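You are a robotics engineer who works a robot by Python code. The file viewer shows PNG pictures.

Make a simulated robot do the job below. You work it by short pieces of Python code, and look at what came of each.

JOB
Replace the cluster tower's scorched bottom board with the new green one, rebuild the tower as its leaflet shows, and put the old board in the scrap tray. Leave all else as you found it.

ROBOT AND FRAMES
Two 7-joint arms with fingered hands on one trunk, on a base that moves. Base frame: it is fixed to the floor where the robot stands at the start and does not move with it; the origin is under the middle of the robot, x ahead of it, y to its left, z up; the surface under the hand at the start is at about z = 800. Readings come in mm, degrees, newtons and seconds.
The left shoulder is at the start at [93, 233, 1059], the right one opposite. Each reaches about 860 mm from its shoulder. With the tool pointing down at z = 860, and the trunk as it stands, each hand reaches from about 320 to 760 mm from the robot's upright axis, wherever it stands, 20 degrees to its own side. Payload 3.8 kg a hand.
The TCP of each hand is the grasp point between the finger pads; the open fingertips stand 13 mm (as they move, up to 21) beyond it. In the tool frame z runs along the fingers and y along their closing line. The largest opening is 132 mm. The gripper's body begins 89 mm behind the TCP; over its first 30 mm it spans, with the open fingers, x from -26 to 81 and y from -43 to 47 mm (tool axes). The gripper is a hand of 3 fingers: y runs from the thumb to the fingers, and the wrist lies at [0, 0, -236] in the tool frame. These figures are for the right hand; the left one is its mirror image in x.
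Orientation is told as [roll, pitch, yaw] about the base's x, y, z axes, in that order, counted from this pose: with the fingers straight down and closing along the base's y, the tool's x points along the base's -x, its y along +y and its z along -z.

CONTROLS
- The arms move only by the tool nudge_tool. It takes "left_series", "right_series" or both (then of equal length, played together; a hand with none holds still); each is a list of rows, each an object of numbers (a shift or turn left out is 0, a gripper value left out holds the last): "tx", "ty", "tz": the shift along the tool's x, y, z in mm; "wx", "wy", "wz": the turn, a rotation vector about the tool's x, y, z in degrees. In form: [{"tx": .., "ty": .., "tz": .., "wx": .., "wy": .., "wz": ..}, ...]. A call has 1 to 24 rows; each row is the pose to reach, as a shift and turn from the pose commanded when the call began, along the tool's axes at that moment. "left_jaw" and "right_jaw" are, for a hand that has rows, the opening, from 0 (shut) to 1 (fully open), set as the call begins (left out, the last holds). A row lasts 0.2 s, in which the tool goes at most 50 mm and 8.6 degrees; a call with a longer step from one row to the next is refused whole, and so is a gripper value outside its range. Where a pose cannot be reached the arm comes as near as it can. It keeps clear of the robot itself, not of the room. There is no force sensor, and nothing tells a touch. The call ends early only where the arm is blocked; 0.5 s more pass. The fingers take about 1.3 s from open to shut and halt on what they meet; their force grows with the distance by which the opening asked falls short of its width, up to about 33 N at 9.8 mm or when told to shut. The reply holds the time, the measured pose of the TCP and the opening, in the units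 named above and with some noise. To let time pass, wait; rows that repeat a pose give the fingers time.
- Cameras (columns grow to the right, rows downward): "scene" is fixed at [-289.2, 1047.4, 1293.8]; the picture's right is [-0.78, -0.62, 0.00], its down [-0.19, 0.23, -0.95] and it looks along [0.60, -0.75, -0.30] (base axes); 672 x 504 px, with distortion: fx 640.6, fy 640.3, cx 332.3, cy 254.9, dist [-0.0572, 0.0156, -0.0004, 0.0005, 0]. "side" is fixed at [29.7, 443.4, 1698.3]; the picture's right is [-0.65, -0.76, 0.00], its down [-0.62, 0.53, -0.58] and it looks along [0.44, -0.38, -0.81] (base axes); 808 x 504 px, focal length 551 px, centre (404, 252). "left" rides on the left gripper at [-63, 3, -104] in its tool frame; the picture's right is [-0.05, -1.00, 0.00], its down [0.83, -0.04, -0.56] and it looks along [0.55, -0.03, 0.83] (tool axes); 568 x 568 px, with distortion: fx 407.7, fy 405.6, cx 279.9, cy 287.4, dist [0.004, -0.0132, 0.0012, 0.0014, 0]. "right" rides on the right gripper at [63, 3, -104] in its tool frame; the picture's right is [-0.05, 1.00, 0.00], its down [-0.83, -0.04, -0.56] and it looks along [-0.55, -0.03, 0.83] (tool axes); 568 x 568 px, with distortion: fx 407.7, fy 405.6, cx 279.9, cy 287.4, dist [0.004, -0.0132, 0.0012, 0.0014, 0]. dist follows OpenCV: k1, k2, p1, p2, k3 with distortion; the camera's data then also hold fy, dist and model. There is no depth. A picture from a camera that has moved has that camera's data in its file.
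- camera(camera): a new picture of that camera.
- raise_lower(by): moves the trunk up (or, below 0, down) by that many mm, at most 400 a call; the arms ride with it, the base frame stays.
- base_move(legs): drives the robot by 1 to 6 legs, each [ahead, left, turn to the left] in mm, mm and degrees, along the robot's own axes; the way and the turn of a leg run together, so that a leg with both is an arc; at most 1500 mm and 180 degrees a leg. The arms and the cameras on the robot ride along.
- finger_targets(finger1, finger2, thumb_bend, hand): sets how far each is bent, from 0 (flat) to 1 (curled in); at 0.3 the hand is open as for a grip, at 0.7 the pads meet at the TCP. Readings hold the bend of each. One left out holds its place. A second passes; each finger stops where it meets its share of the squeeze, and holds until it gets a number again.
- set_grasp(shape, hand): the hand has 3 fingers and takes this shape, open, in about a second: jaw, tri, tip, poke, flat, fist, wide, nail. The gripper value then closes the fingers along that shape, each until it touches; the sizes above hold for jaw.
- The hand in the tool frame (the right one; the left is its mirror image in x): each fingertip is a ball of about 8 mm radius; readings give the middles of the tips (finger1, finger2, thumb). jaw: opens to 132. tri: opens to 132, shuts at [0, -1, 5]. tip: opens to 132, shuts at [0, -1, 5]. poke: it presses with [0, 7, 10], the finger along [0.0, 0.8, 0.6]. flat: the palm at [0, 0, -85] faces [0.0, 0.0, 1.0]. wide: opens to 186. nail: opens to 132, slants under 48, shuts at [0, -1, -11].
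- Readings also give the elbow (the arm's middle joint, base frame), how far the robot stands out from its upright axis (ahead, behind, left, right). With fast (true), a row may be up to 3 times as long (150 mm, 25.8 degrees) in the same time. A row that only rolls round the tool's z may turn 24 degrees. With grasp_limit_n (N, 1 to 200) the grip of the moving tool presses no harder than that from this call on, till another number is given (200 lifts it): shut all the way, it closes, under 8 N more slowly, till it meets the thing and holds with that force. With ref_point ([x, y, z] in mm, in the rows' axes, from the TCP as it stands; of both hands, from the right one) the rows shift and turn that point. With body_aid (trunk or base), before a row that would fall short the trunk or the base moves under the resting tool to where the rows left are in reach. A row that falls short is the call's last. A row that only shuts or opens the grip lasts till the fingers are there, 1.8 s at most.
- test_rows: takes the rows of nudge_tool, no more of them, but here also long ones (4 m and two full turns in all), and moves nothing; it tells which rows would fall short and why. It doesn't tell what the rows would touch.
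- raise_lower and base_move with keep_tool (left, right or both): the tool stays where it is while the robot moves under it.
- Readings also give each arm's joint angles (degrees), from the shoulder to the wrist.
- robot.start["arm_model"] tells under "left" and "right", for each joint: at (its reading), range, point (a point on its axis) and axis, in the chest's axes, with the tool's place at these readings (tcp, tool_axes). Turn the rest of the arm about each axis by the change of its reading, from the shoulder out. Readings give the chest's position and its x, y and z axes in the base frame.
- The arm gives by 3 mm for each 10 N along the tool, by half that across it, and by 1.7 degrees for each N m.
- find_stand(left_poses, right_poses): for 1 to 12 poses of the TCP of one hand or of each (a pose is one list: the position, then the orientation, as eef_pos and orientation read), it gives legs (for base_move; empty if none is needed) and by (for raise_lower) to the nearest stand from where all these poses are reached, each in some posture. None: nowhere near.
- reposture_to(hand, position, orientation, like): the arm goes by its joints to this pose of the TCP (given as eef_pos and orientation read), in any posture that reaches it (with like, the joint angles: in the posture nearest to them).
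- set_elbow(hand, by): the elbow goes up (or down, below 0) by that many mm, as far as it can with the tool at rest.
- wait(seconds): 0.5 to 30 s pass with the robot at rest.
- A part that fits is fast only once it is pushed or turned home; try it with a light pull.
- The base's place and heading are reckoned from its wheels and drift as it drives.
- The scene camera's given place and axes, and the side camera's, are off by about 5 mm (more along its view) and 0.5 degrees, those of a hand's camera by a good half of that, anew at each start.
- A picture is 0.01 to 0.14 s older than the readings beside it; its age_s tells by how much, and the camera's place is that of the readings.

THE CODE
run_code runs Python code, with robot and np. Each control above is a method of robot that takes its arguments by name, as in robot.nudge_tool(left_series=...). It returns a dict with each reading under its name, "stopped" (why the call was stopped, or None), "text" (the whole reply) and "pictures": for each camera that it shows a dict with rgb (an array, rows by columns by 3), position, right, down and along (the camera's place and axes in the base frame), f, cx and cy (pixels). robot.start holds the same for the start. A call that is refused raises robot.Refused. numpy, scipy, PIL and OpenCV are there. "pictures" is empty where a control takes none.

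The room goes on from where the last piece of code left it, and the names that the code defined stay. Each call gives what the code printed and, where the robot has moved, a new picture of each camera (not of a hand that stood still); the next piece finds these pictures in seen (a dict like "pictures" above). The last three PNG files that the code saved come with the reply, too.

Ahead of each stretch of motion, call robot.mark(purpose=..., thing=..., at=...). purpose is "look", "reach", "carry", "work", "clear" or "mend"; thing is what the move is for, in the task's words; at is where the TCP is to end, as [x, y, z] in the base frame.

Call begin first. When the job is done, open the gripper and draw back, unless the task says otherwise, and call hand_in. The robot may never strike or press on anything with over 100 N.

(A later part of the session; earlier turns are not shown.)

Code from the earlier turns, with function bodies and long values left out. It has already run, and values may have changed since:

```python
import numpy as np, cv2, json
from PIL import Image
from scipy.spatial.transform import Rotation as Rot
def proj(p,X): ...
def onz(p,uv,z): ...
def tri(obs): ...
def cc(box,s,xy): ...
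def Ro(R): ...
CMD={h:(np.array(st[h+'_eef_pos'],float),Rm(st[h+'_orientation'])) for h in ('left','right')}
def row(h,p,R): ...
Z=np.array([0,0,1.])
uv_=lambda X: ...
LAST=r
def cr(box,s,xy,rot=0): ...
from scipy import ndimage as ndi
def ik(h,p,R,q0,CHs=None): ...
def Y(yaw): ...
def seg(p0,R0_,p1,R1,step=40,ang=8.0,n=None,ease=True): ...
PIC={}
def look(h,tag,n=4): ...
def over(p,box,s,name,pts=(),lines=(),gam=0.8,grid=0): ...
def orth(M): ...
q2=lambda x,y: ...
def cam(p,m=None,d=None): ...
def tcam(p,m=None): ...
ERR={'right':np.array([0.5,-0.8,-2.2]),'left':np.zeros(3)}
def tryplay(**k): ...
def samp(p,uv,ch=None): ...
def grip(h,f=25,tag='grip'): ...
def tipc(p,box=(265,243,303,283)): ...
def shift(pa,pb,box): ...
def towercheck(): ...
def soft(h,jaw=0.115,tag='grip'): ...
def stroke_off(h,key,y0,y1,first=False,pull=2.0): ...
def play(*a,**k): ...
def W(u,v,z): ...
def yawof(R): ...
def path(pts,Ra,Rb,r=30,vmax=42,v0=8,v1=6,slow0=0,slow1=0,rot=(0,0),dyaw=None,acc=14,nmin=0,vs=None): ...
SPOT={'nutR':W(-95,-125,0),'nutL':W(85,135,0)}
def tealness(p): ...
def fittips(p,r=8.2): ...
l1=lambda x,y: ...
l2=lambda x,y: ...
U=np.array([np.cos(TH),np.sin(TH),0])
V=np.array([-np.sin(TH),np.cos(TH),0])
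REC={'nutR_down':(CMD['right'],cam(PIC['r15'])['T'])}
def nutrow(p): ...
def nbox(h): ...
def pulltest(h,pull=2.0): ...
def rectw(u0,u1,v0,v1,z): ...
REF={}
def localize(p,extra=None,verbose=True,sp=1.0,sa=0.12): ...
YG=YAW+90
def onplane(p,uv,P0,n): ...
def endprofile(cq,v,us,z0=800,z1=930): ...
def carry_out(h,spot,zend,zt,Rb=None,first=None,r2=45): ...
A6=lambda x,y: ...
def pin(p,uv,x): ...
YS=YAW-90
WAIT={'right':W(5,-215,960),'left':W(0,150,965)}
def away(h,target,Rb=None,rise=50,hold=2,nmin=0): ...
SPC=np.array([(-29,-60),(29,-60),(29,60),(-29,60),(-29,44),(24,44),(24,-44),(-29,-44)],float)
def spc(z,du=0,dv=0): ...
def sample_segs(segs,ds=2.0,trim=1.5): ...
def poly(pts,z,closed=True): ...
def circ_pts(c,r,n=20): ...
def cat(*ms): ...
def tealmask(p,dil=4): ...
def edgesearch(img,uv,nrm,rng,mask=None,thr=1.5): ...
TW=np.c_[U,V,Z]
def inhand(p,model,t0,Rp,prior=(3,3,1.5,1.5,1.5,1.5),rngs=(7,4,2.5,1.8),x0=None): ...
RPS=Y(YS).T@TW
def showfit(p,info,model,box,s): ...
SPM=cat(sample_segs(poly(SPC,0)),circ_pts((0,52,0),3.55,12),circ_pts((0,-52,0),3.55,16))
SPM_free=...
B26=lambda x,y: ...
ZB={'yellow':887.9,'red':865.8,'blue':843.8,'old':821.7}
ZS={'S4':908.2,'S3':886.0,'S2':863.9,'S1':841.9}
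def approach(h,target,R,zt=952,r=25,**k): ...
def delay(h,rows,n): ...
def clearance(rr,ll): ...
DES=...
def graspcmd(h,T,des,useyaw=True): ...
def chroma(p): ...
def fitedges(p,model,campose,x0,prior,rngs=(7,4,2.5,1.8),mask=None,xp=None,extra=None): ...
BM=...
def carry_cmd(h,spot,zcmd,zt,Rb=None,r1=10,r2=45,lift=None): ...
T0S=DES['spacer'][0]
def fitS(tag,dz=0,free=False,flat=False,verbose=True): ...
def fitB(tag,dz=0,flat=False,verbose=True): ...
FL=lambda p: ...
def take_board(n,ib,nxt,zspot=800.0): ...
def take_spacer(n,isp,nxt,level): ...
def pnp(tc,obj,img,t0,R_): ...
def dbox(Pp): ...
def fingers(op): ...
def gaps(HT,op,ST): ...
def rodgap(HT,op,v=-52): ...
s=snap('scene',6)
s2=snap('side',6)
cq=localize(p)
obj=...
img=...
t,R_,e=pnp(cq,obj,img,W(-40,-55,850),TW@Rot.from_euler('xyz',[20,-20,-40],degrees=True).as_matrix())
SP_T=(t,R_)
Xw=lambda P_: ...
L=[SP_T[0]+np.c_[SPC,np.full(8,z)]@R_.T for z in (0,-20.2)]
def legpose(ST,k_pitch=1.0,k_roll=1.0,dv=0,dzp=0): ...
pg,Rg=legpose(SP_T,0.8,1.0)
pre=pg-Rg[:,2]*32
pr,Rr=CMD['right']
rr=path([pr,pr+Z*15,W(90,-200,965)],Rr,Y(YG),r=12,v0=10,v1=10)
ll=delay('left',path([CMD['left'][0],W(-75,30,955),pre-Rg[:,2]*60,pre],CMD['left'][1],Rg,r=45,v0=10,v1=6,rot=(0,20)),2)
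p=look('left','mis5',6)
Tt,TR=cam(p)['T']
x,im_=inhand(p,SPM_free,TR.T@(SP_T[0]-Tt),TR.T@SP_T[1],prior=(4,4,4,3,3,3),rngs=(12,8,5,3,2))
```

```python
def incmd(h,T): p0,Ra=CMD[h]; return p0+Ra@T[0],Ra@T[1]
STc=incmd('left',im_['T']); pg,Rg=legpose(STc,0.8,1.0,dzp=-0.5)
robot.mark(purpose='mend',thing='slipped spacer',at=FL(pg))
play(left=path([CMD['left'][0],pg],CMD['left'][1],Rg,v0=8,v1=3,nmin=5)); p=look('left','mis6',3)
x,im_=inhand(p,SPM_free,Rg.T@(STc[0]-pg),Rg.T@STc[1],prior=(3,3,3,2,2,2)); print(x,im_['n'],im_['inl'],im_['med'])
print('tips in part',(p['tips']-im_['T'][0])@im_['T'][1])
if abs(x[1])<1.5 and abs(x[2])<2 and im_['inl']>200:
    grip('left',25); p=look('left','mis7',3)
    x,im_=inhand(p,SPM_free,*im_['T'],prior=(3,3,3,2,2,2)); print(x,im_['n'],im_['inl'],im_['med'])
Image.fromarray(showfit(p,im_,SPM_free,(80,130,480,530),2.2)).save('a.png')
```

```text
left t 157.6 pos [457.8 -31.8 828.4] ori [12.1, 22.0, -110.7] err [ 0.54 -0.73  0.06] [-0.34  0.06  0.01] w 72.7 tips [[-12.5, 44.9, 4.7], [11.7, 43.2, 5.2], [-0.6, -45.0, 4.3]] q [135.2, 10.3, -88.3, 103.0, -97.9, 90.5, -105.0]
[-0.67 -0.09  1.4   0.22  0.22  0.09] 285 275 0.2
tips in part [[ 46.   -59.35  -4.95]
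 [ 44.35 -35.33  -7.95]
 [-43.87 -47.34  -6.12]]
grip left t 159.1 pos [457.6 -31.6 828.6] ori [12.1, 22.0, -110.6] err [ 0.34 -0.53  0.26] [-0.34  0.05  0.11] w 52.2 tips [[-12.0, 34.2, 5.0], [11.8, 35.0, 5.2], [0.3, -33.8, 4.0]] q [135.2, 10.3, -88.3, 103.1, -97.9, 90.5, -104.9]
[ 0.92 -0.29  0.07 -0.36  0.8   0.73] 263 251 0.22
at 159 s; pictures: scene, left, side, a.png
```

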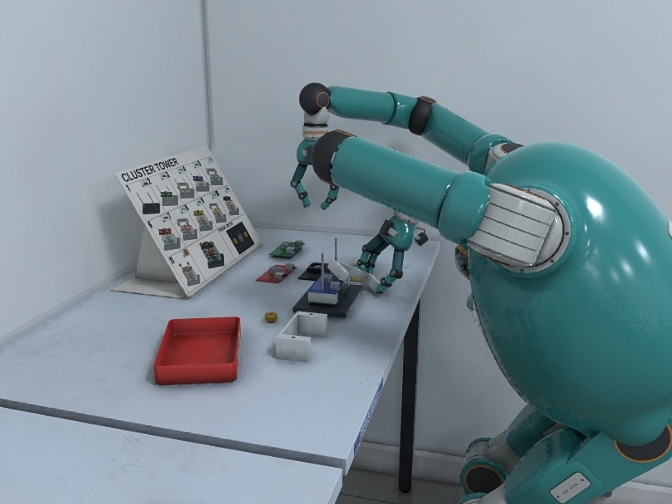

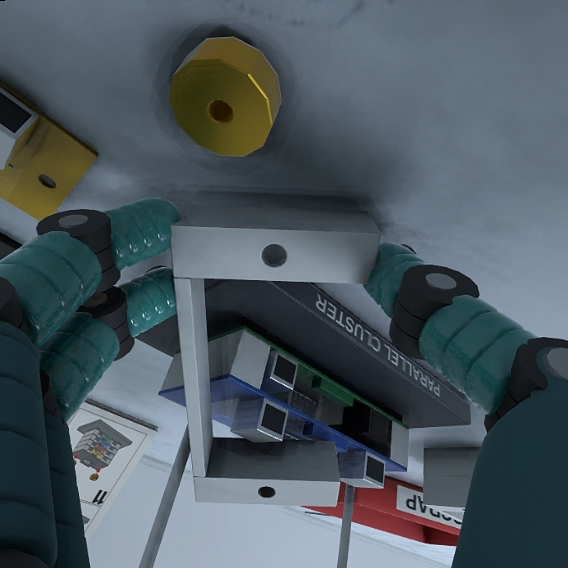

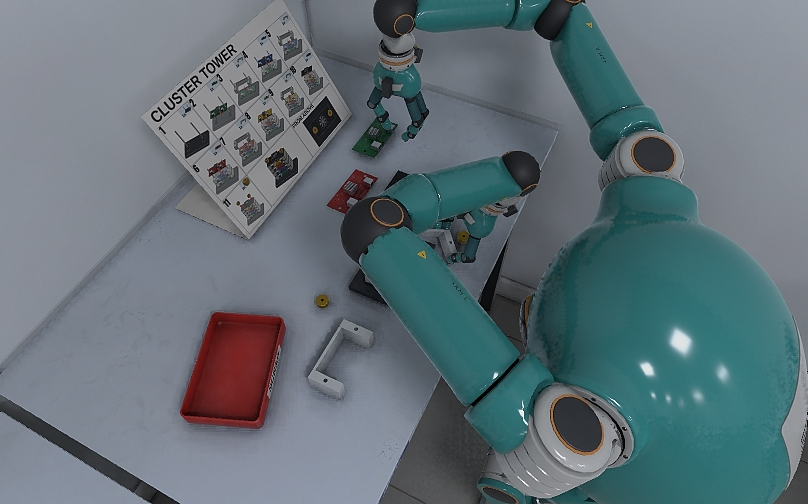

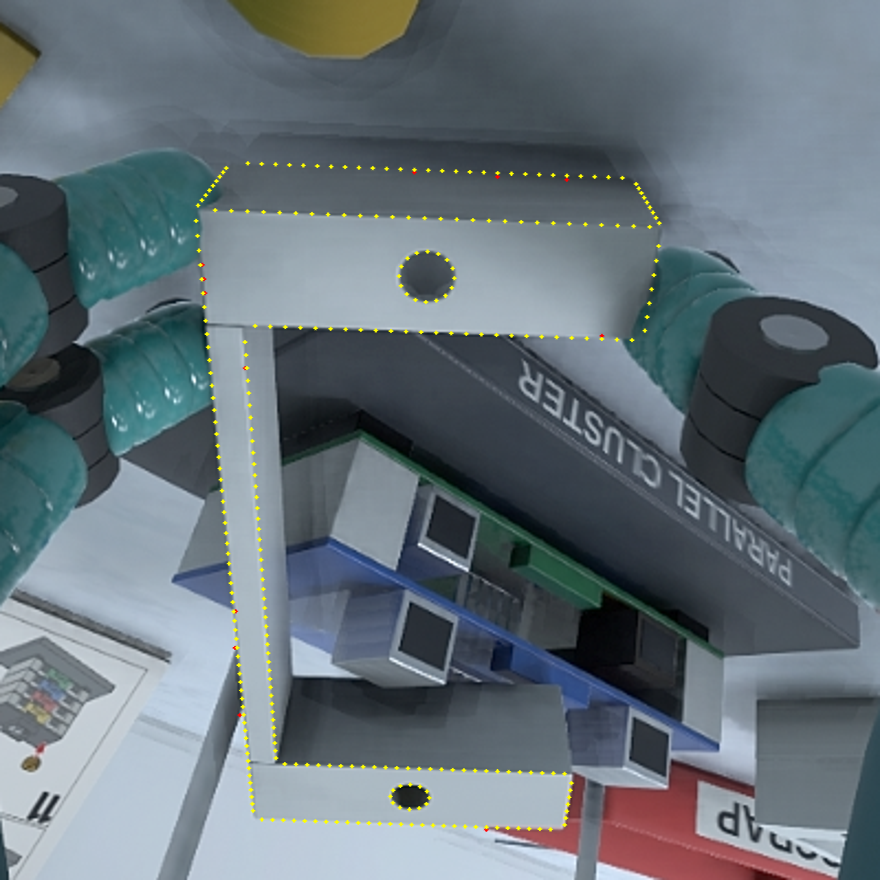

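```python
TH_=im_['T']
def partgap(pose,T,obst):
    t=pose[0]+pose[1]@T[0]; R=pose[1]@T[1]; return dbox((obst-t)@R).min()
RODS=np.array([W(0,v,z) for v in (-52,52) for z in np.arange(845,925.6,1.0)])
TOPS=np.array([W(u,v,857.5) for u in np.arange(-29,17,3) for v in np.arange(-41,42,3) if (abs(v)>=26 and u<=-11) or (abs(v)<=11 and u>=-6)])
def posefor(T,t,R): Rh=R@T[1].T; return t-Rh@T[0],Rh
pp,Rp=REC['S3']['table']; PILE=(pp+Rp@(T0S+RPS@np.array([0.2,0.14,0])))  # centre of the pile's top spacer, commanded frame
tgt,Rt=posefor(TH_,np.r_[PILE[:2],860.4+16],TW)
p0,Ra=CMD['left']; zp=(Ra@TH_[1])[:,2]; up=(Ra@TH_[1])[:,0]
a=p0+zp*36-up*2
r1=path([p0,a],Ra,Ra,v0=3,v1=14,vmax=14,acc=5)
r2=path([a,W(-98,-85,915),W(-85,60,915),np.r_[tgt[:2],915],tgt],Ra,Rt,r=(40,50,25),v0=14,v1=6,rot=(10,130),vmax=36)
ll=r1+r2
print([(round(partgap(x,TH_,RODS)-2.5),round(partgap(x,TH_,TOPS))) for x in [CMD['left']]+ll])
print(robot.test_rows(left_series=[row('left',*x) for x in ll[:24]])['text'][:100],Ro(Rt))
robot.mark(purpose='mend',thing='slipped spacer',at=FL(tgt))
play(left=r1); p=look('left','mis8',2)
x,im_=inhand(p,SPM_free,*TH_,prior=(3,3,3,2,2,2)); print(x,im_['n'],im_['inl'],im_['med'],LAST['left_width'])
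assert im_['inl']>200 and np.abs(x[3:]).max()<3
play(left=r2); p=look('left','mis9',3)
x,im_=inhand(p,SPM_free,*TH_,prior=(3,3,3,2,2,2)); print(x,im_['n'],im_['inl'],im_['med'])
Image.fromarray(showfit(p,im_,SPM_free,(80,100,480,530),2.2)).save('a.png')
```

```text
[(0, 0), (1, 2), (3, 8), (6, 17), (10, 28), (15, 42), (33, 57), (25, 58), (27, 55), (43, 52), (48, 47), (40, 48), (45, 66), (67, 91), (95, 115), (101, 117), (101, 116)]
every row is in reach
left fingertips at the last pose, as now bent (base frame): [[452.0, 229.0, 87 [  1.02  -5.55 -67.23]
 left t 161.4 pos [441.6 -43.9 860.8] ori [12.0, 22.5, -110.8] err [-1.6  -0.55  1.61] [ 0.16 -0.04 -0.05] w 52.2 tips [[-12.0, 34.2, 5.0], [11.8, 34.2, 5.5], [0.3, -33.8, 4.0]] q [138.6, 9.6, -84.5, 103.7, -93.9, 93.7, -104.0]
[ 0.04  0.09 -0.5  -0.71 -0.27 -0.12] 273 262 0.2 52.2
 left t 164.2 pos [415.9 227.  874.8] ori [1.0, -5.4, -66.9] err [ 0.39 -0.51  0.5 ] [0.13 0.08 0.33] w 52.1 tips [[-12.0, 34.2, 5.0], [11.8, 34.2, 5.5], [0.3, -33.8, 4.0]] q [112.9, 68.5, -70.4, 122.8, -80.9, 84.5, -100.5]
[ 0.06  0.15 -0.87 -1.02 -0.09 -0.08] 268 257 0.25
at 164 s; pictures: scene, left, side, a.png
```

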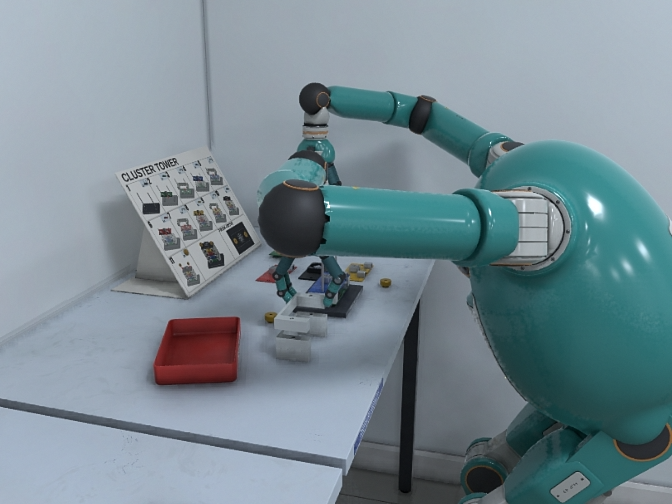

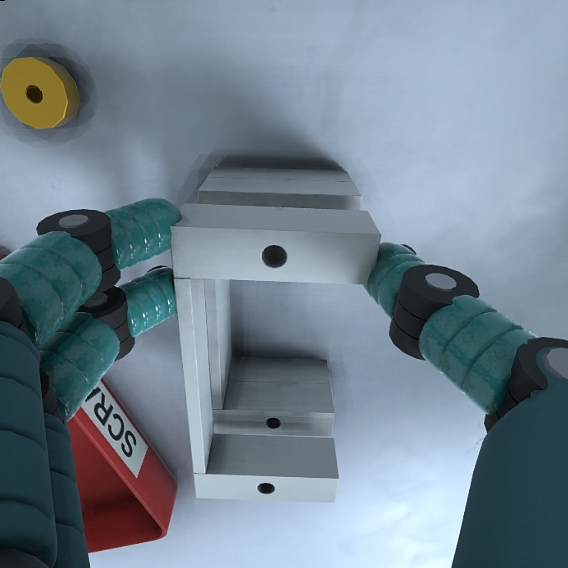

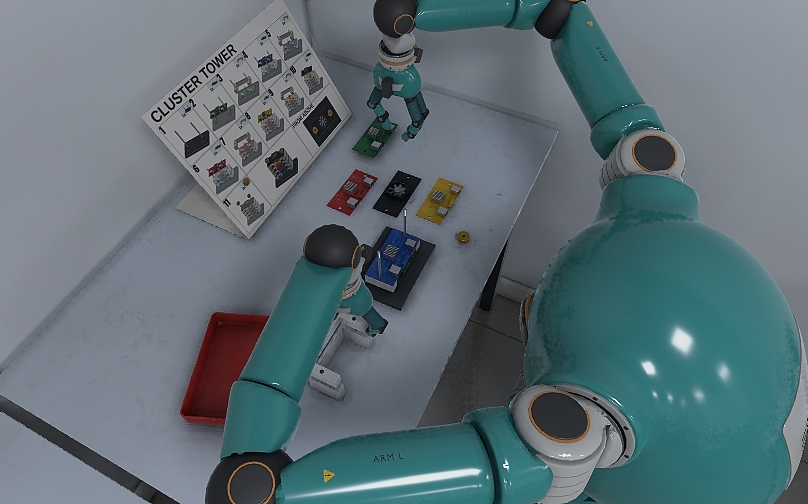

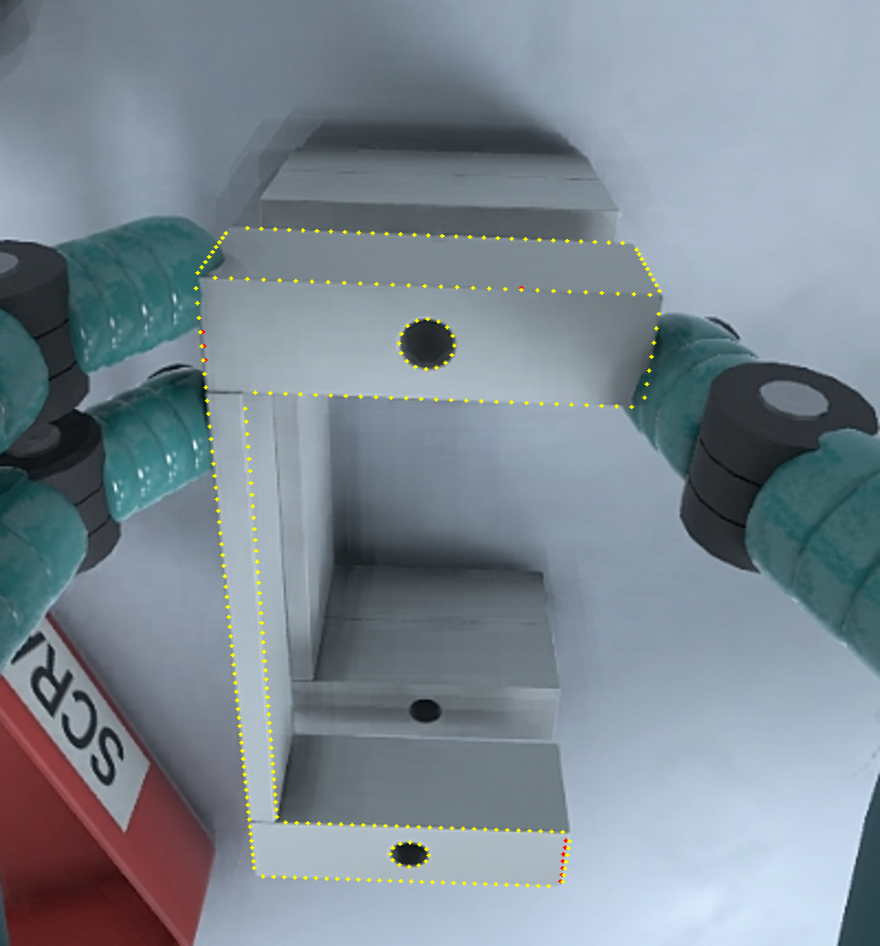

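```python
sv=CMD['left']; CMD['left']=REC['S2']['tower']; old=carry_cmd('left',REC['S4']['table'][0],860,964,r1=10,lift=952); CMD['left']=sv
print(np.array([uv_(x[0]) for x in old[4:11]]).round(1).tolist())
TH_=im_['T']; tgt,Rt=posefor(TH_,np.r_[PILE[:2],859.3],TW@Rot.from_euler('x',-0.4,degrees=True).as_matrix())
ll=seg(*CMD['left'],tgt+Z*3,Rt,n=3)+[(tgt,Rt)]
ERR['right']=np.array([-0.5,-0.5,-0.6])
rr=approach('right',W(4.2,0,ZB['blue']+17+18),Y(YG),r=20)
robot.mark(purpose='mend',thing='slipped spacer',at=FL(tgt))
play(right=rr,left=ll); p=look('left','S2_down',2); look('right','blue_hov',4); REC['S2']['table']=CMD['left']
x,im_=inhand(p,SPM,*TH_,prior=(3,3,3,2,2,2)); print(x,im_['n'],im_['inl'],im_['med'])
ib=fitB('blue_hov',dz=18,flat=True)
Image.fromarray(showfit(PIC['blue_hov'],ib,BM,(130,0,450,400),2.0)).save('a.png')
```

```text
[[0.6, -46.1, 924.5], [0.6, -46.1, 937.1], [0.6, -46.1, 949.8], [-0.7, -20.2, 964.0], [-2.6, 20.7, 964.0], [-4.6, 61.7, 964.0], [-6.6, 102.6, 964.0]]
 right t 166.5 pos [499.   76.4 879.8] ori [0.1, 0.0, 113.6] err [ 1.27 -1.89  0.4 ] [-0.04  0.09 -0.09] w 27.3 tips [[12.1, 22.1, 4.3], [-12.1, 22.0, 5.9], [0.2, -22.9, 4.0]] q [124.3, 53.4, -79.6, 111.1, 101.8, -86.3, -95.2]
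 left t 166.5 pos [414.3 227.7 858.8] ori [0.8, -5.1, -67.0] err [-1.27  0.31  1.24] [-0.2   0.05  0.13] w 52.1 tips [[-12.0, 34.2, 5.0], [11.8, 34.2, 5.5], [0.3, -33.8, 4.0]] q [114.0, 68.3, -73.7, 123.1, -82.0, 82.5, -100.0]
[-0.01  0.09  0.12  0.42 -0.08 -0.02] 233 223 0.31
blue_hov [-0.8   0.77  1.04 -0.59 -0.12  0.9 ] 150 131 0.25
at 166 s; pictures: scene, right, left, side, a.png
```

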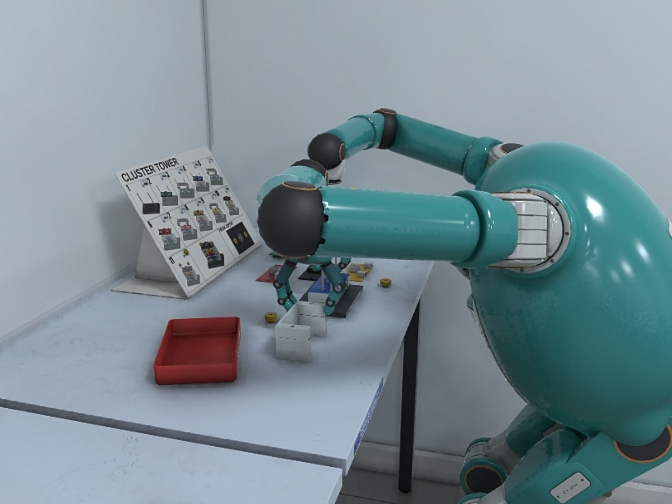

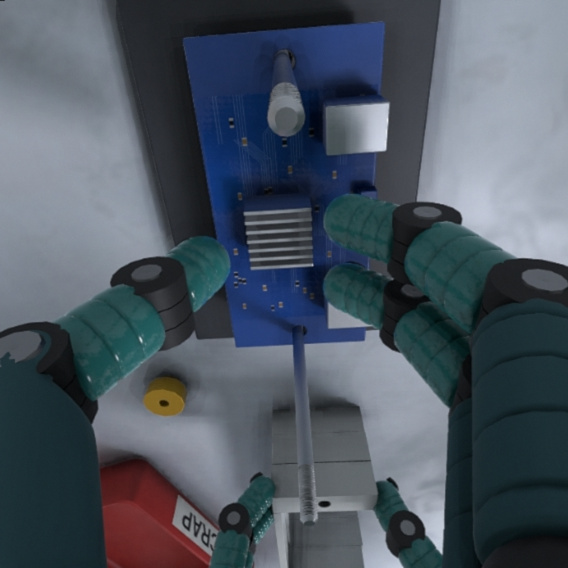

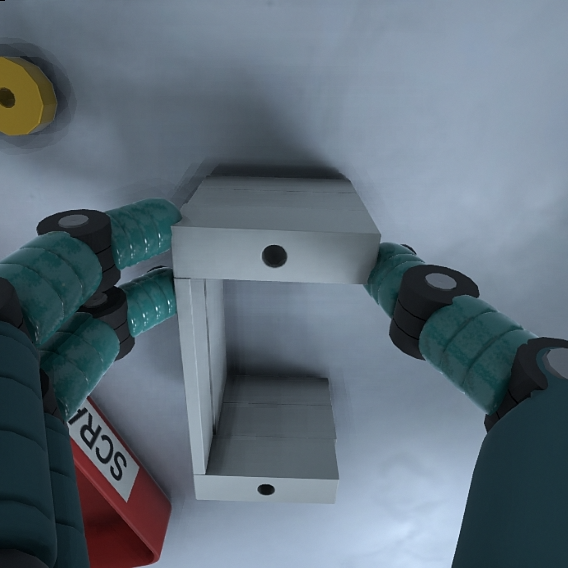

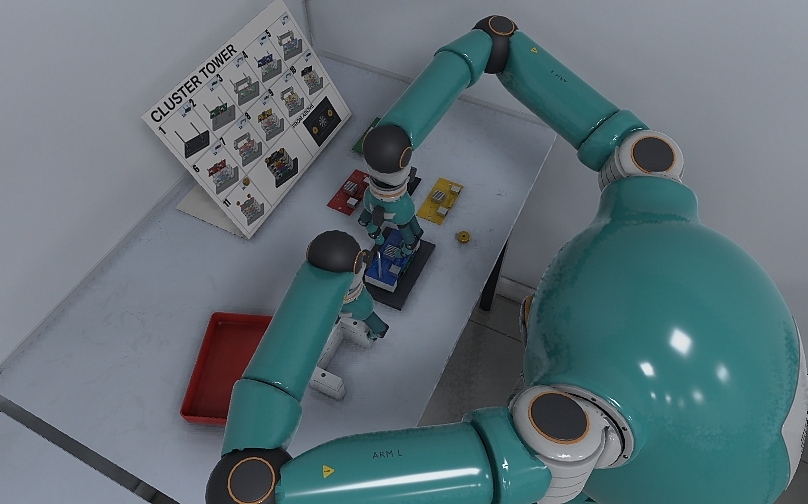

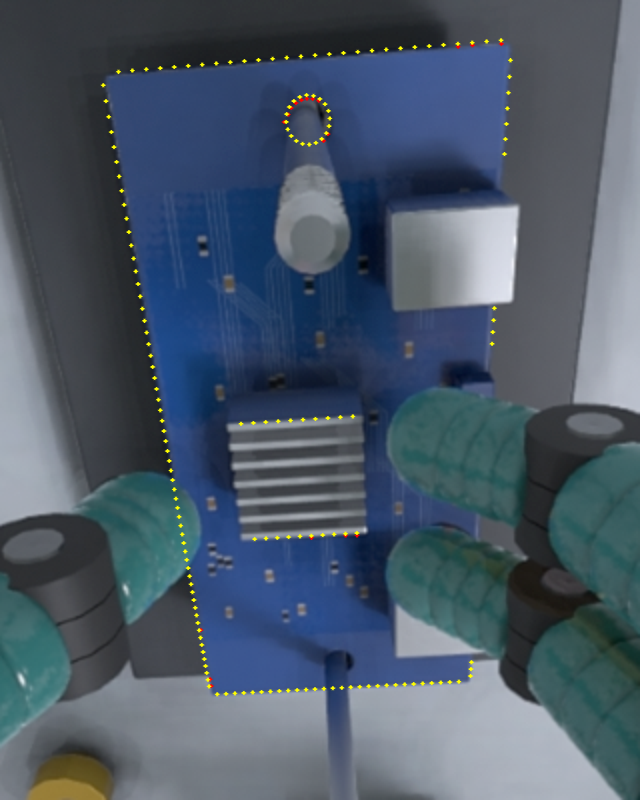

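```python
def chroma(p):
    a=p['rgb'].astype(np.float32); q_=dict(p); c_=a-a.mean(2,keepdims=True)
    q_['rgb']=255*(np.clip(128+c_*1.2,0,255)/255)**(1/0.7); q_['mask']=tealmask(p); return q_
for k,dz in (('yellow_hov',29),('yellow_pre',0),('yellow_up',0),('red_hov',28),('red_pre',0),('red_down',0),('blue_hov',18)):
    ib=fitB(k,dz=dz,flat=not k.endswith(('up','down')))
Image.fromarray(showfit(PIC['blue_hov'],ib,BM,(130,0,450,400),2.6)).save('a.png')
```

```text
yellow_hov [-0.77 -0.05  0.34  0.22  0.08  0.32] 148 145 0.1
yellow_pre [-0.65  0.68 -0.33  0.25  0.07  0.33] 149 138 0.13
yellow_up [ 0.38  0.78 -0.07 -0.33 -1.01 -0.22] 152 138 0.15
red_hov [ 1.05 -1.19 -0.15  0.26 -0.09 -0.03] 145 137 0.08
red_pre [-0.39  1.45  0.86  0.24 -0.08 -0.04] 149 129 0.12
red_down [ 0.17  2.17  1.42  0.2  -0.85 -1.34] 154 142 0.16
blue_hov [-1.01  1.22  0.11 -0.   -0.09  0.91] 148 137 0.09
at 166 s; pictures: a.png
```

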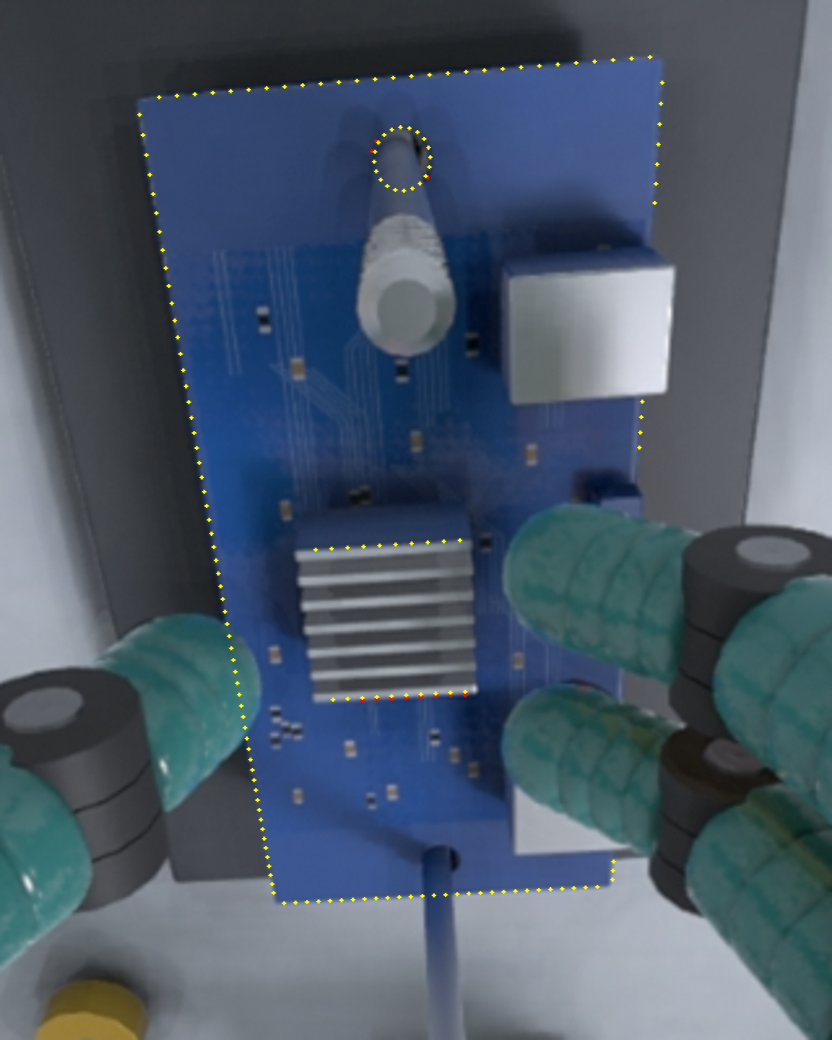

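```python
def fine(h,fit,tag,des,tol=(1.3,0.8,1.0)):
    look(h,tag,3); i0=fit(tag,flat=True)
    if (np.abs(i0['x'][:3])>tol).any():
        assert np.abs(i0['x'][:3]).max()<4
        g,Rg=graspcmd(h,i0['T'],des,False); play(**{h:[(g,Rg)]*2},quiet=True); look(h,tag,3); i0=fit(tag,flat=True)
    return i0
def liftoff(h,n,fit,dz,**k):
    p0,Ra=CMD[h]; play(**{h:path([p0,p0+Z*dz],Ra,Ra,v0=4,v1=8,vmax=14,acc=5)}); look(h,n+'_up',4); REC[n]['hover']=CMD[h]
    i1=fit(n+'_up',**k); return i1
g,Rg=graspcmd('right',ib['T'],DES['board'],False); g=g+V*0.3
rr=path([CMD['right'][0],g],CMD['right'][1],Rg,v0=6,v1=3,nmin=4)
ll=away('left',WAIT['left'],Rb=Y(YS),rise=50)
robot.mark(purpose='reach',thing='blue board',at=FL(g))
play(right=rr,left=ll,lj=0.53,quiet=True)
fine('right',fitB,'blue_pre',DES['board'])
grip('right',15); REC['blue']={'tower':CMD['right']}; look('right','blue_grip',2); fitB('blue_grip')
robot.mark(purpose='carry',thing='blue board',at=FL(SPOT['blue']+Z*819))
ib=liftoff('right','blue',fitB,96)
Image.fromarray(showfit(PIC['blue_up'],ib,BM,(130,0,450,400),2.0)).save('a.png')
```

```text
blue_pre [ 0.09 -0.31  1.01  0.01 -0.08  0.92] 146 133 0.11
blue_pre [ 0.11 -0.42 -0.02  0.01 -0.06  0.91] 147 135 0.12
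grip right t 170.0 pos [498.   77.9 860.1] ori [0.1, 0.0, 113.6] err [ 1.61 -1.13 -2.42] [-0.04  0.09 -0.09] w 17.5 tips [[12.1, 15.2, 4.6], [-12.8, 16.1, 4.7], [0.0, -17.9, 3.4]] q [122.5, 52.7, -80.4, 111.6, 99.6, -85.0, -94.5]
blue_grip [ 0.33 -0.4   0.43 -0.08 -0.56  0.59] 142 128 0.12
 right t 172.0 pos [496.5  78.1 958.4] ori [0.1, 0.0, 113.6] err [ 0.11 -0.93 -0.12] [-0.04  0.09 -0.09] w 17.0 tips [[12.1, 15.2, 4.6], [-12.8, 16.1, 4.7], [0.0, -17.9, 3.4]] q [130.7, 54.0, -75.4, 107.0, 109.6, -92.9, -97.0]
blue_up [ 0.33 -0.3   0.06  0.09 -0.9   0.78] 152 132 0.17
at 172 s; pictures: scene, right, left, side, a.png
```

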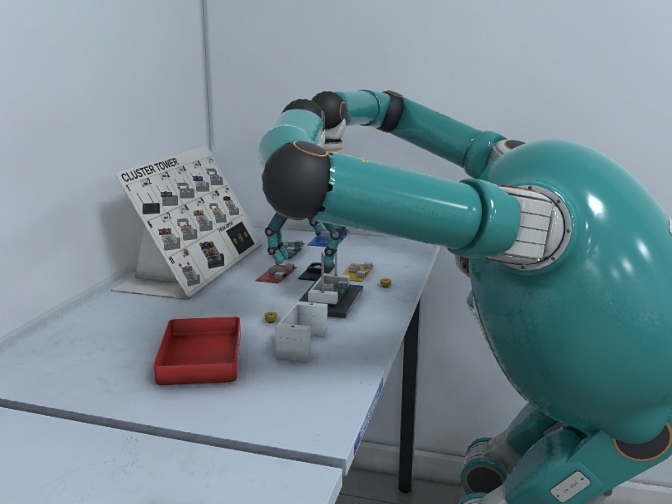

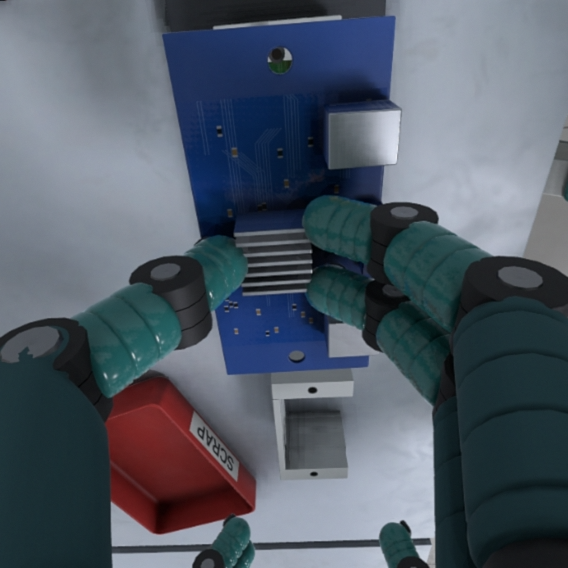

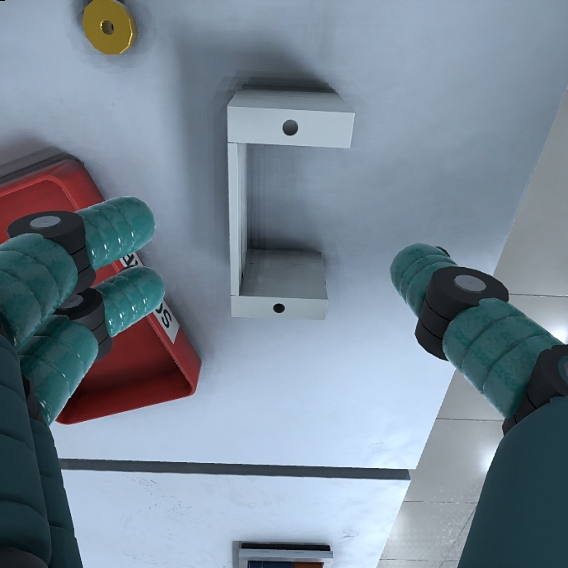

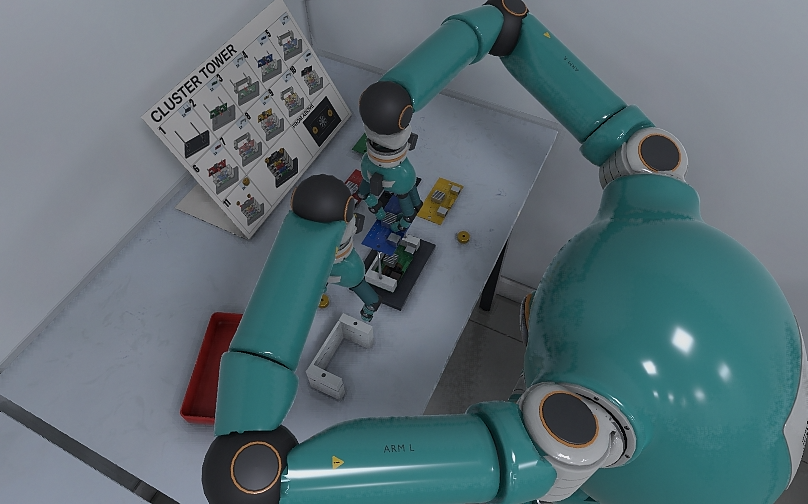

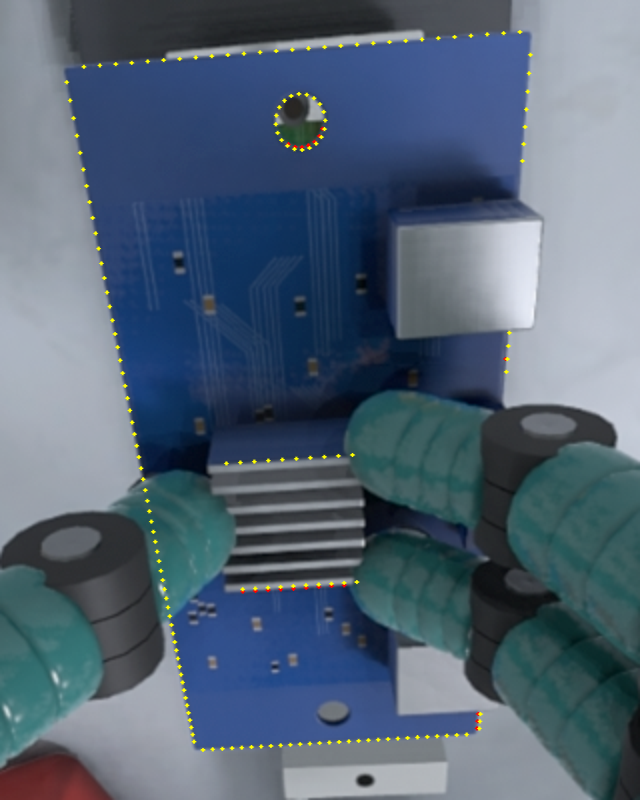

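```python
def carry_flat(h,spot,zcmd,Rb=None,r2=45,via=(),v1=3):
    p0,Ra=CMD[h]; Rb=Ra if Rb is None else Rb; pe=np.r_[spot[:2],zcmd]
    return path([p0]+list(via)+[np.r_[pe[:2],p0[2]],pe],Ra,Rb,r=r2,v0=8,v1=v1,slow1=3)
rr=carry_flat('right',SPOT['blue'],819.6)
ERR['left']=np.array([-0.5,-0.9,0.3])
ll=delay('left',approach('left',W(0.5,-46.8,ZS['S1']+22),Y(YS),r=25),1)
print(clearance(rr,ll)); print(robot.test_rows(right_series=[row('right',*x) for x in rr])['text'][:60])
play(right=rr,left=ll); look('right','blue_down',2); look('left','S1_hov',4); REC['blue']['table']=CMD['right']
print('elbow',uv_(LAST['right_elbow'])); fitB('blue_down')
isp=fitS('S1_hov',dz=22,flat=True)
Image.fromarray(showfit(PIC['S1_hov'],isp,SPM,(130,120,430,480),2.0)).save('a.png')
```

```text
[198. 212. 225. 229. 232. 236. 240. 251. 282. 286. 286. 286. 286. 286.]
every row is in reach
right fingertips at the last pose, as 
 right t 175.1 pos [ 698.7 -184.4  819.6] ori [0.1, 0.0, 113.6] err [-0.17 -1.22  0.  ] [-0.04  0.09 -0.09] w 17.0 tips [[12.1, 15.2, 4.6], [-12.8, 16.1, 4.7], [0.0, -17.9, 3.4]] q [106.5, 88.7, -82.9, 97.9, 98.9, -78.9, -147.0]
 left t 175.1 pos [512.6  33.7 864.3] ori [0.0, -0.1, -66.3] err [-0.54 -0.64  0.7 ] [-0.09 -0.04  0.01] w 69.2 tips [[-11.6, 43.9, 5.3], [12.1, 42.9, 4.8], [-0.1, -43.7, 3.9]] q [125.9, 26.9, -78.7, 89.9, -81.5, 87.3, -90.0]
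elbow [-175.47 -454.72 1107.9 ]
blue_down [ 0.55 -0.14  0.08  0.16 -0.97  0.46] 152 140 0.16
S1_hov [-0.06  0.6   0.07  0.16 -0.02  1.13] 239 228 0.17
at 175 s; pictures: scene, right, left, side, a.png
```

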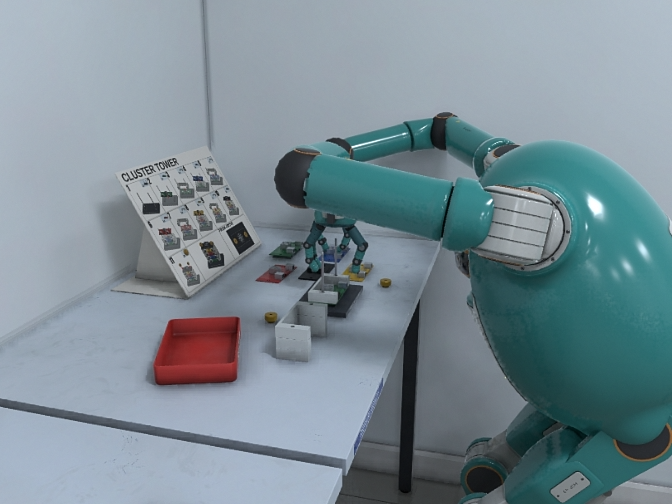

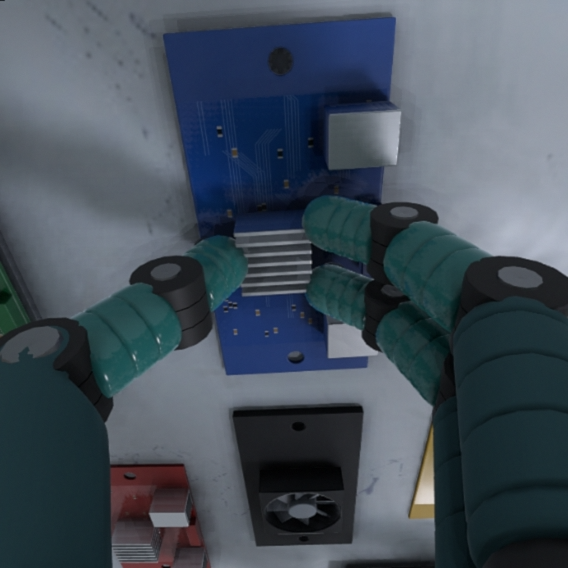

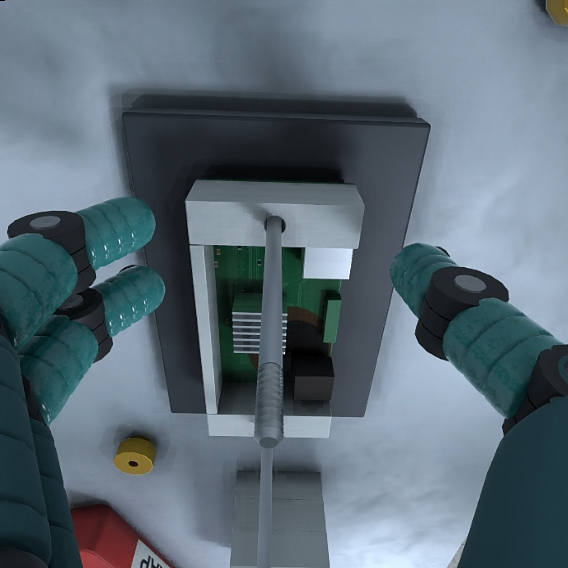

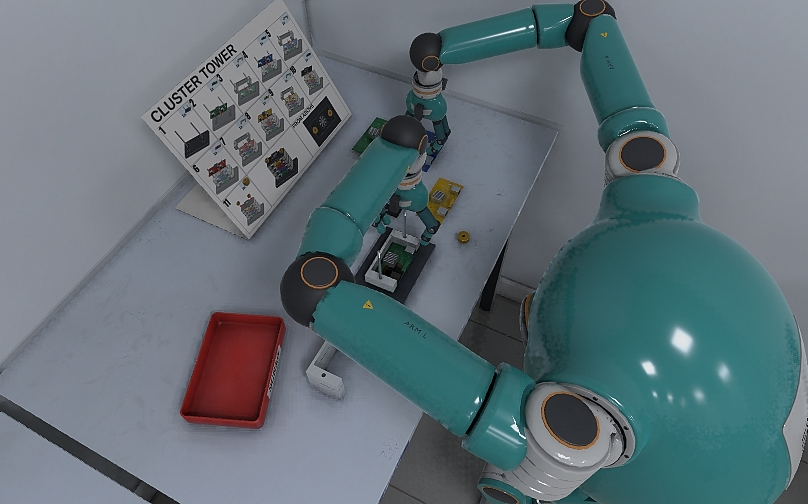

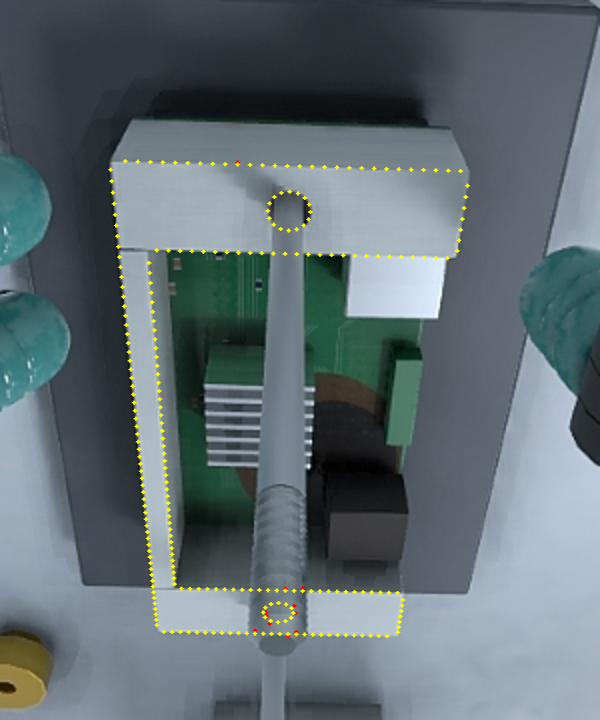

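```python
def base_model(hw=54.7,hl=79.7,z=812.6):
    return sample_segs([((hw,-hl+3,z),(hw,hl-3,z)),((-hw,-hl+3,z),(-hw,hl-3,z)),((-hw+3,hl,z),(hw-3,hl,z))],ds=3)
def rod_model(z0,z1=922,r=2.4,vs=(-52,52)):
    return sample_segs([((s*r,v,z0),(s*r,v,z1)) for v in vs for s in (-1,1)],ds=2)
def visible(p,X,occl):
    m=np.zeros((568,568),np.uint8)
    for uv in occl: cv2.fillConvexPoly(m,cv2.convexHull(np.round(uv).astype(np.int32)),1)
    m=ndi.binary_dilation(m,iterations=4); ii=np.clip(np.round(X).astype(int),0,567); return ~m[ii[:,1],ii[:,0]]
def boxpts(a,b): return np.array([(x,y,z) for x in (a[0],b[0]) for y in (a[1],b[1]) for z in (a[2],b[2])],float)
def fittower(tag,ztop,held=None,rods=True,verbose=True,zp=1.0):
    """tower frame (u,v,z) in the tool frame; tilt and height priors from the readings"""
    p=PIC[tag]; Tt,TR=cam(p)['T']; Tt=(Tt+p['tcp'][0])/2; TR=orth(TR+p['tcp'][1]); tc=tcam(p)
    piv=np.array([0,0,925.]); t0=TR.T@(W(*piv)-Tt); Rp=TR.T@TW
    f0=lambda P_:proj(tc,t0+(P_-piv)@Rp.T)
    occ=[] if held is None else [proj(tc,held[0]+boxpts(a,b)@held[1].T) for a,b in held[2]]
    B=base_model(); k=visible(p,f0(B[0]),occ+[f0(boxpts((-29,-60,815),(29,60,ztop+14)))]); M=(B[0][k],B[1][k])
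    if rods:
        Rr=rod_model(ztop+4); k=visible(p,f0(Rr[0]),occ); M=cat(M,(Rr[0][k],Rr[1][k]))
    M=(M[0]-piv,M[1])
    x,i_=inhand(p,M,t0,Rp,prior=(2,2,zp,0.15,0.15,0.8),rngs=(8,5,3,2)); i_['M']=M; i_['x']=x
    tw=i_['T']; i_['tcp']=piv-tw[1].T@tw[0]; i_['rot']=Rot.from_matrix(TW@tw[1].T@p['cmd'][1].T).as_rotvec(degrees=True)
    if verbose: print(tag,'x',x,'n',i_['n'],i_['inl'],i_['med'],'sd',i_['sd'],'| tcp',i_['tcp'],'-cmd',i_['tcp']-uv_(p['cmd'][0]),'yaw',i_['rot'][2].round(2))
    return i_
ims=[]
for k,zt_ in (('S4_hov',908),('S3_hov',886),('S2_hov',864),('S1_hov',842)):
    it=fittower(k,zt_); ims.append(showfit(PIC[k],it,it['M'],(110,60,450,568),2.2))
Image.fromarray(np.hstack([ims[0],ims[3]])).save('a.png'); towercheck()
```

```text
S4_hov x [-0.52 -0.86  1.61 -0.05  0.18  0.21] n 71 68 0.12 sd [0.09 1.54 0.25 0.16 0.05 0.07] | tcp [  0.66 -45.75 946.36] -cmd [-0.77  0.87 -0.64] yaw -0.43
S3_hov x [-0.94  0.28  1.59  0.03  0.08  0.21] n 159 142 0.12 sd [0.06 0.87 0.12 0.11 0.03 0.03] | tcp [ -0.11 -46.9  912.72] -cmd [-0.69 -1.04  1.12] yaw -0.26
S2_hov x [-0.85  0.2   1.9   0.03  0.16  0.17] n 207 200 0.12 sd [0.03 0.41 0.09 0.09 0.02 0.02] | tcp [  1.72 -46.79 887.55] -cmd [-0.13 -0.59 -0.85] yaw -0.26
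S1_hov x [ 0.94 -0.36  1.7   0.01  0.06  0.82] n 190 179 0.13 sd [0.03 0.31 0.08 0.07 0.02 0.02] | tcp [ -0.58 -46.41 862.96] -cmd [-1.9  -0.23 -0.64] yaw -0.85
[('side FL', 'x'), ('side NL', 'x'), ('side NR', array([-0.1 , -0.45], dtype=float32), 0.64), ('scene FL', array([-0.77,  0.72], dtype=float32), 0.6), ('scene NL', array([-0.1 , -0.06], dtype=float32), 0.99), ('scene NR', array([-1.02,  0.46], dtype=float32), 0.88)]
at 175 s; pictures: a.png
```

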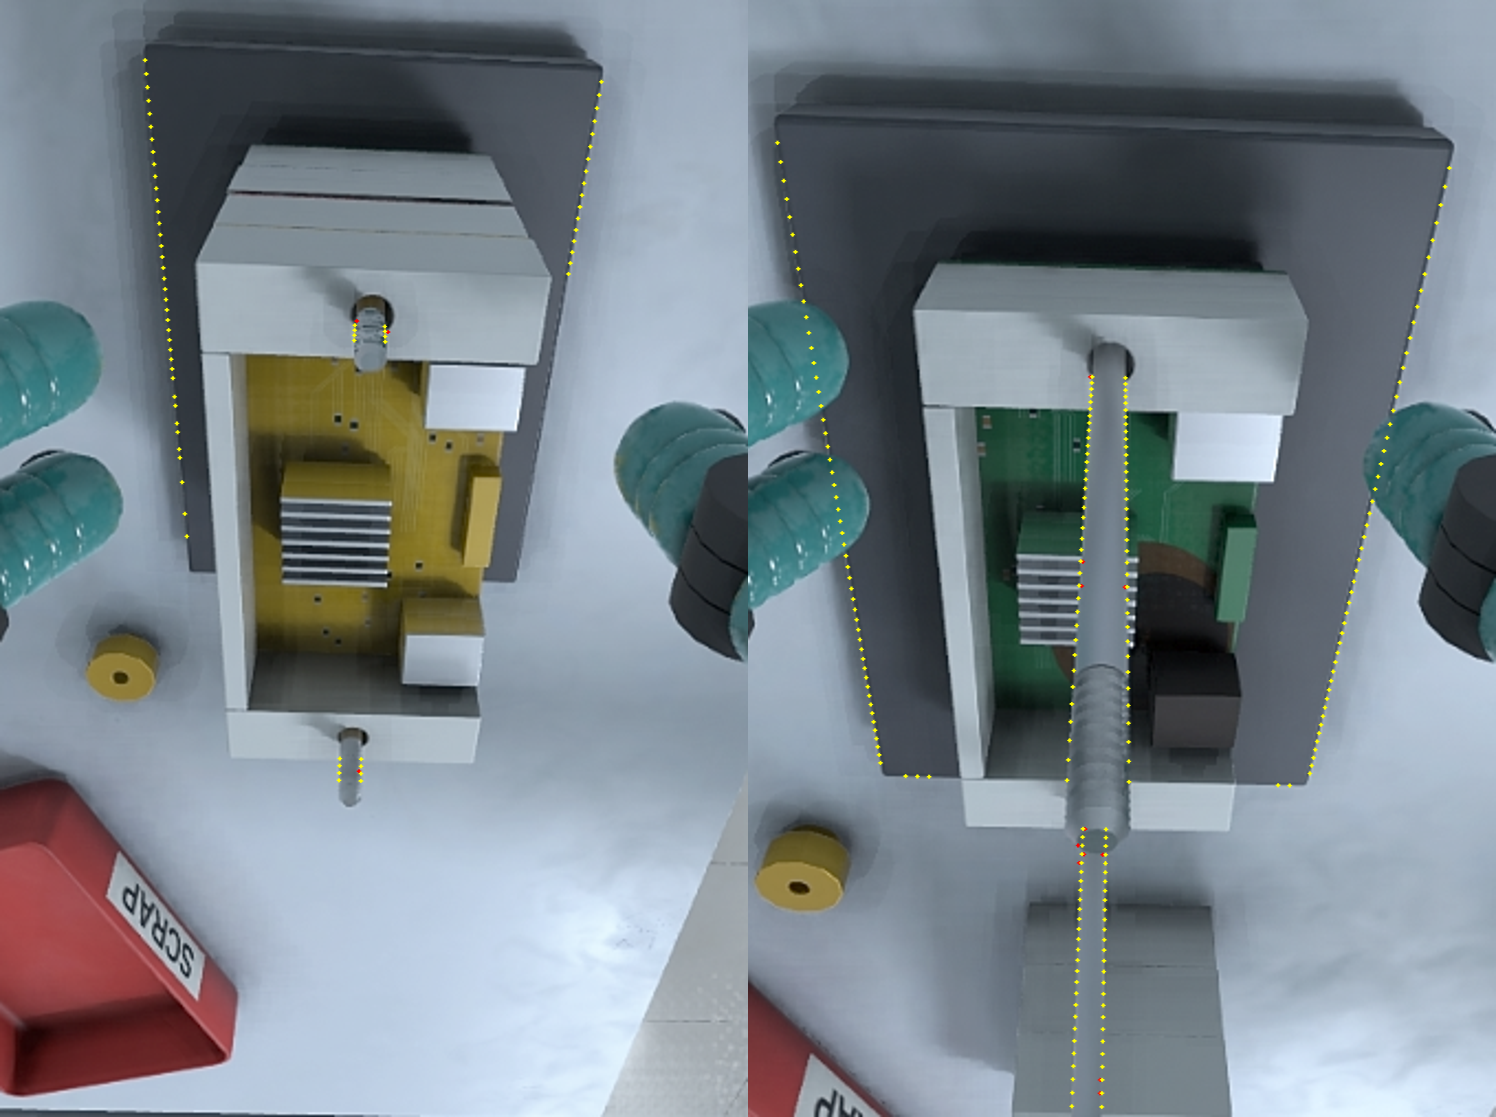

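```python
DS1=(DES['spacer'][0]+RPS@np.array([0.2,0,-1.3]),RPS)
g,Rg=graspcmd('left',isp['T'],DS1,False); Rg=Y(YS+0.3); g=g-U*0.0+U*0.25
ll=path([CMD['left'][0],g],CMD['left'][1],Rg,v0=6,v1=3,nmin=5)
# new board from the passing right-hand views
cq=localize(PIC['r0']); b9=(50,265,170,330)
print([uv_(onz(cq,cr(b9,9,xy,180),813)) for xy in ((92,118),(932,82),(190,278))])
cq=localize(PIC['r1']); print([uv_(onz(cq,q2(*xy),813)) for xy in ((728,706),(820,740),(711,864),(630,839))])
for nm,o in dict(a=(cr(b9,9,(92,118),180),q2(820,740)),b=(cr(b9,9,(932,82),180),q2(711,864))).items(): print(uv_(tri([(REF['r0'],o[0]),(REF['r1'],o[1])])[0]))
```

```text
n 307 d [-0.43 -0.36 -0.08 -0.06 -0.01 -0.05] med 0.11 true [ 507.56   -0.01 1116.69] true-cmd [ 0.96  0.59 -0.21] true-read [ 0.96  0.59 -0.21]
[array([ 228.95, -240.95,  813.  ]), array([ 229.02, -361.22,  813.  ]), array([ 200.85, -248.28,  813.  ])]
n 324 d [ 0.57  0.28  0.36  0.07 -0.17  0.03] med 0.07 true [ 513.86   20.78 1029.58] true-cmd [ 1.86  0.78 -0.42] true-read [ 0.66 -0.22  0.48]
[array([ 171.53, -240.41,  813.  ]), array([ 230.  , -242.33,  813.  ]), array([ 228.33, -360.29,  813.  ]), array([ 171.94, -358.85,  813.  ])]
[ 226.71 -239.57  816.53]
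[ 230.14 -362.52  811.13]
at 175 s; pictures: none, as the robot has not moved
```

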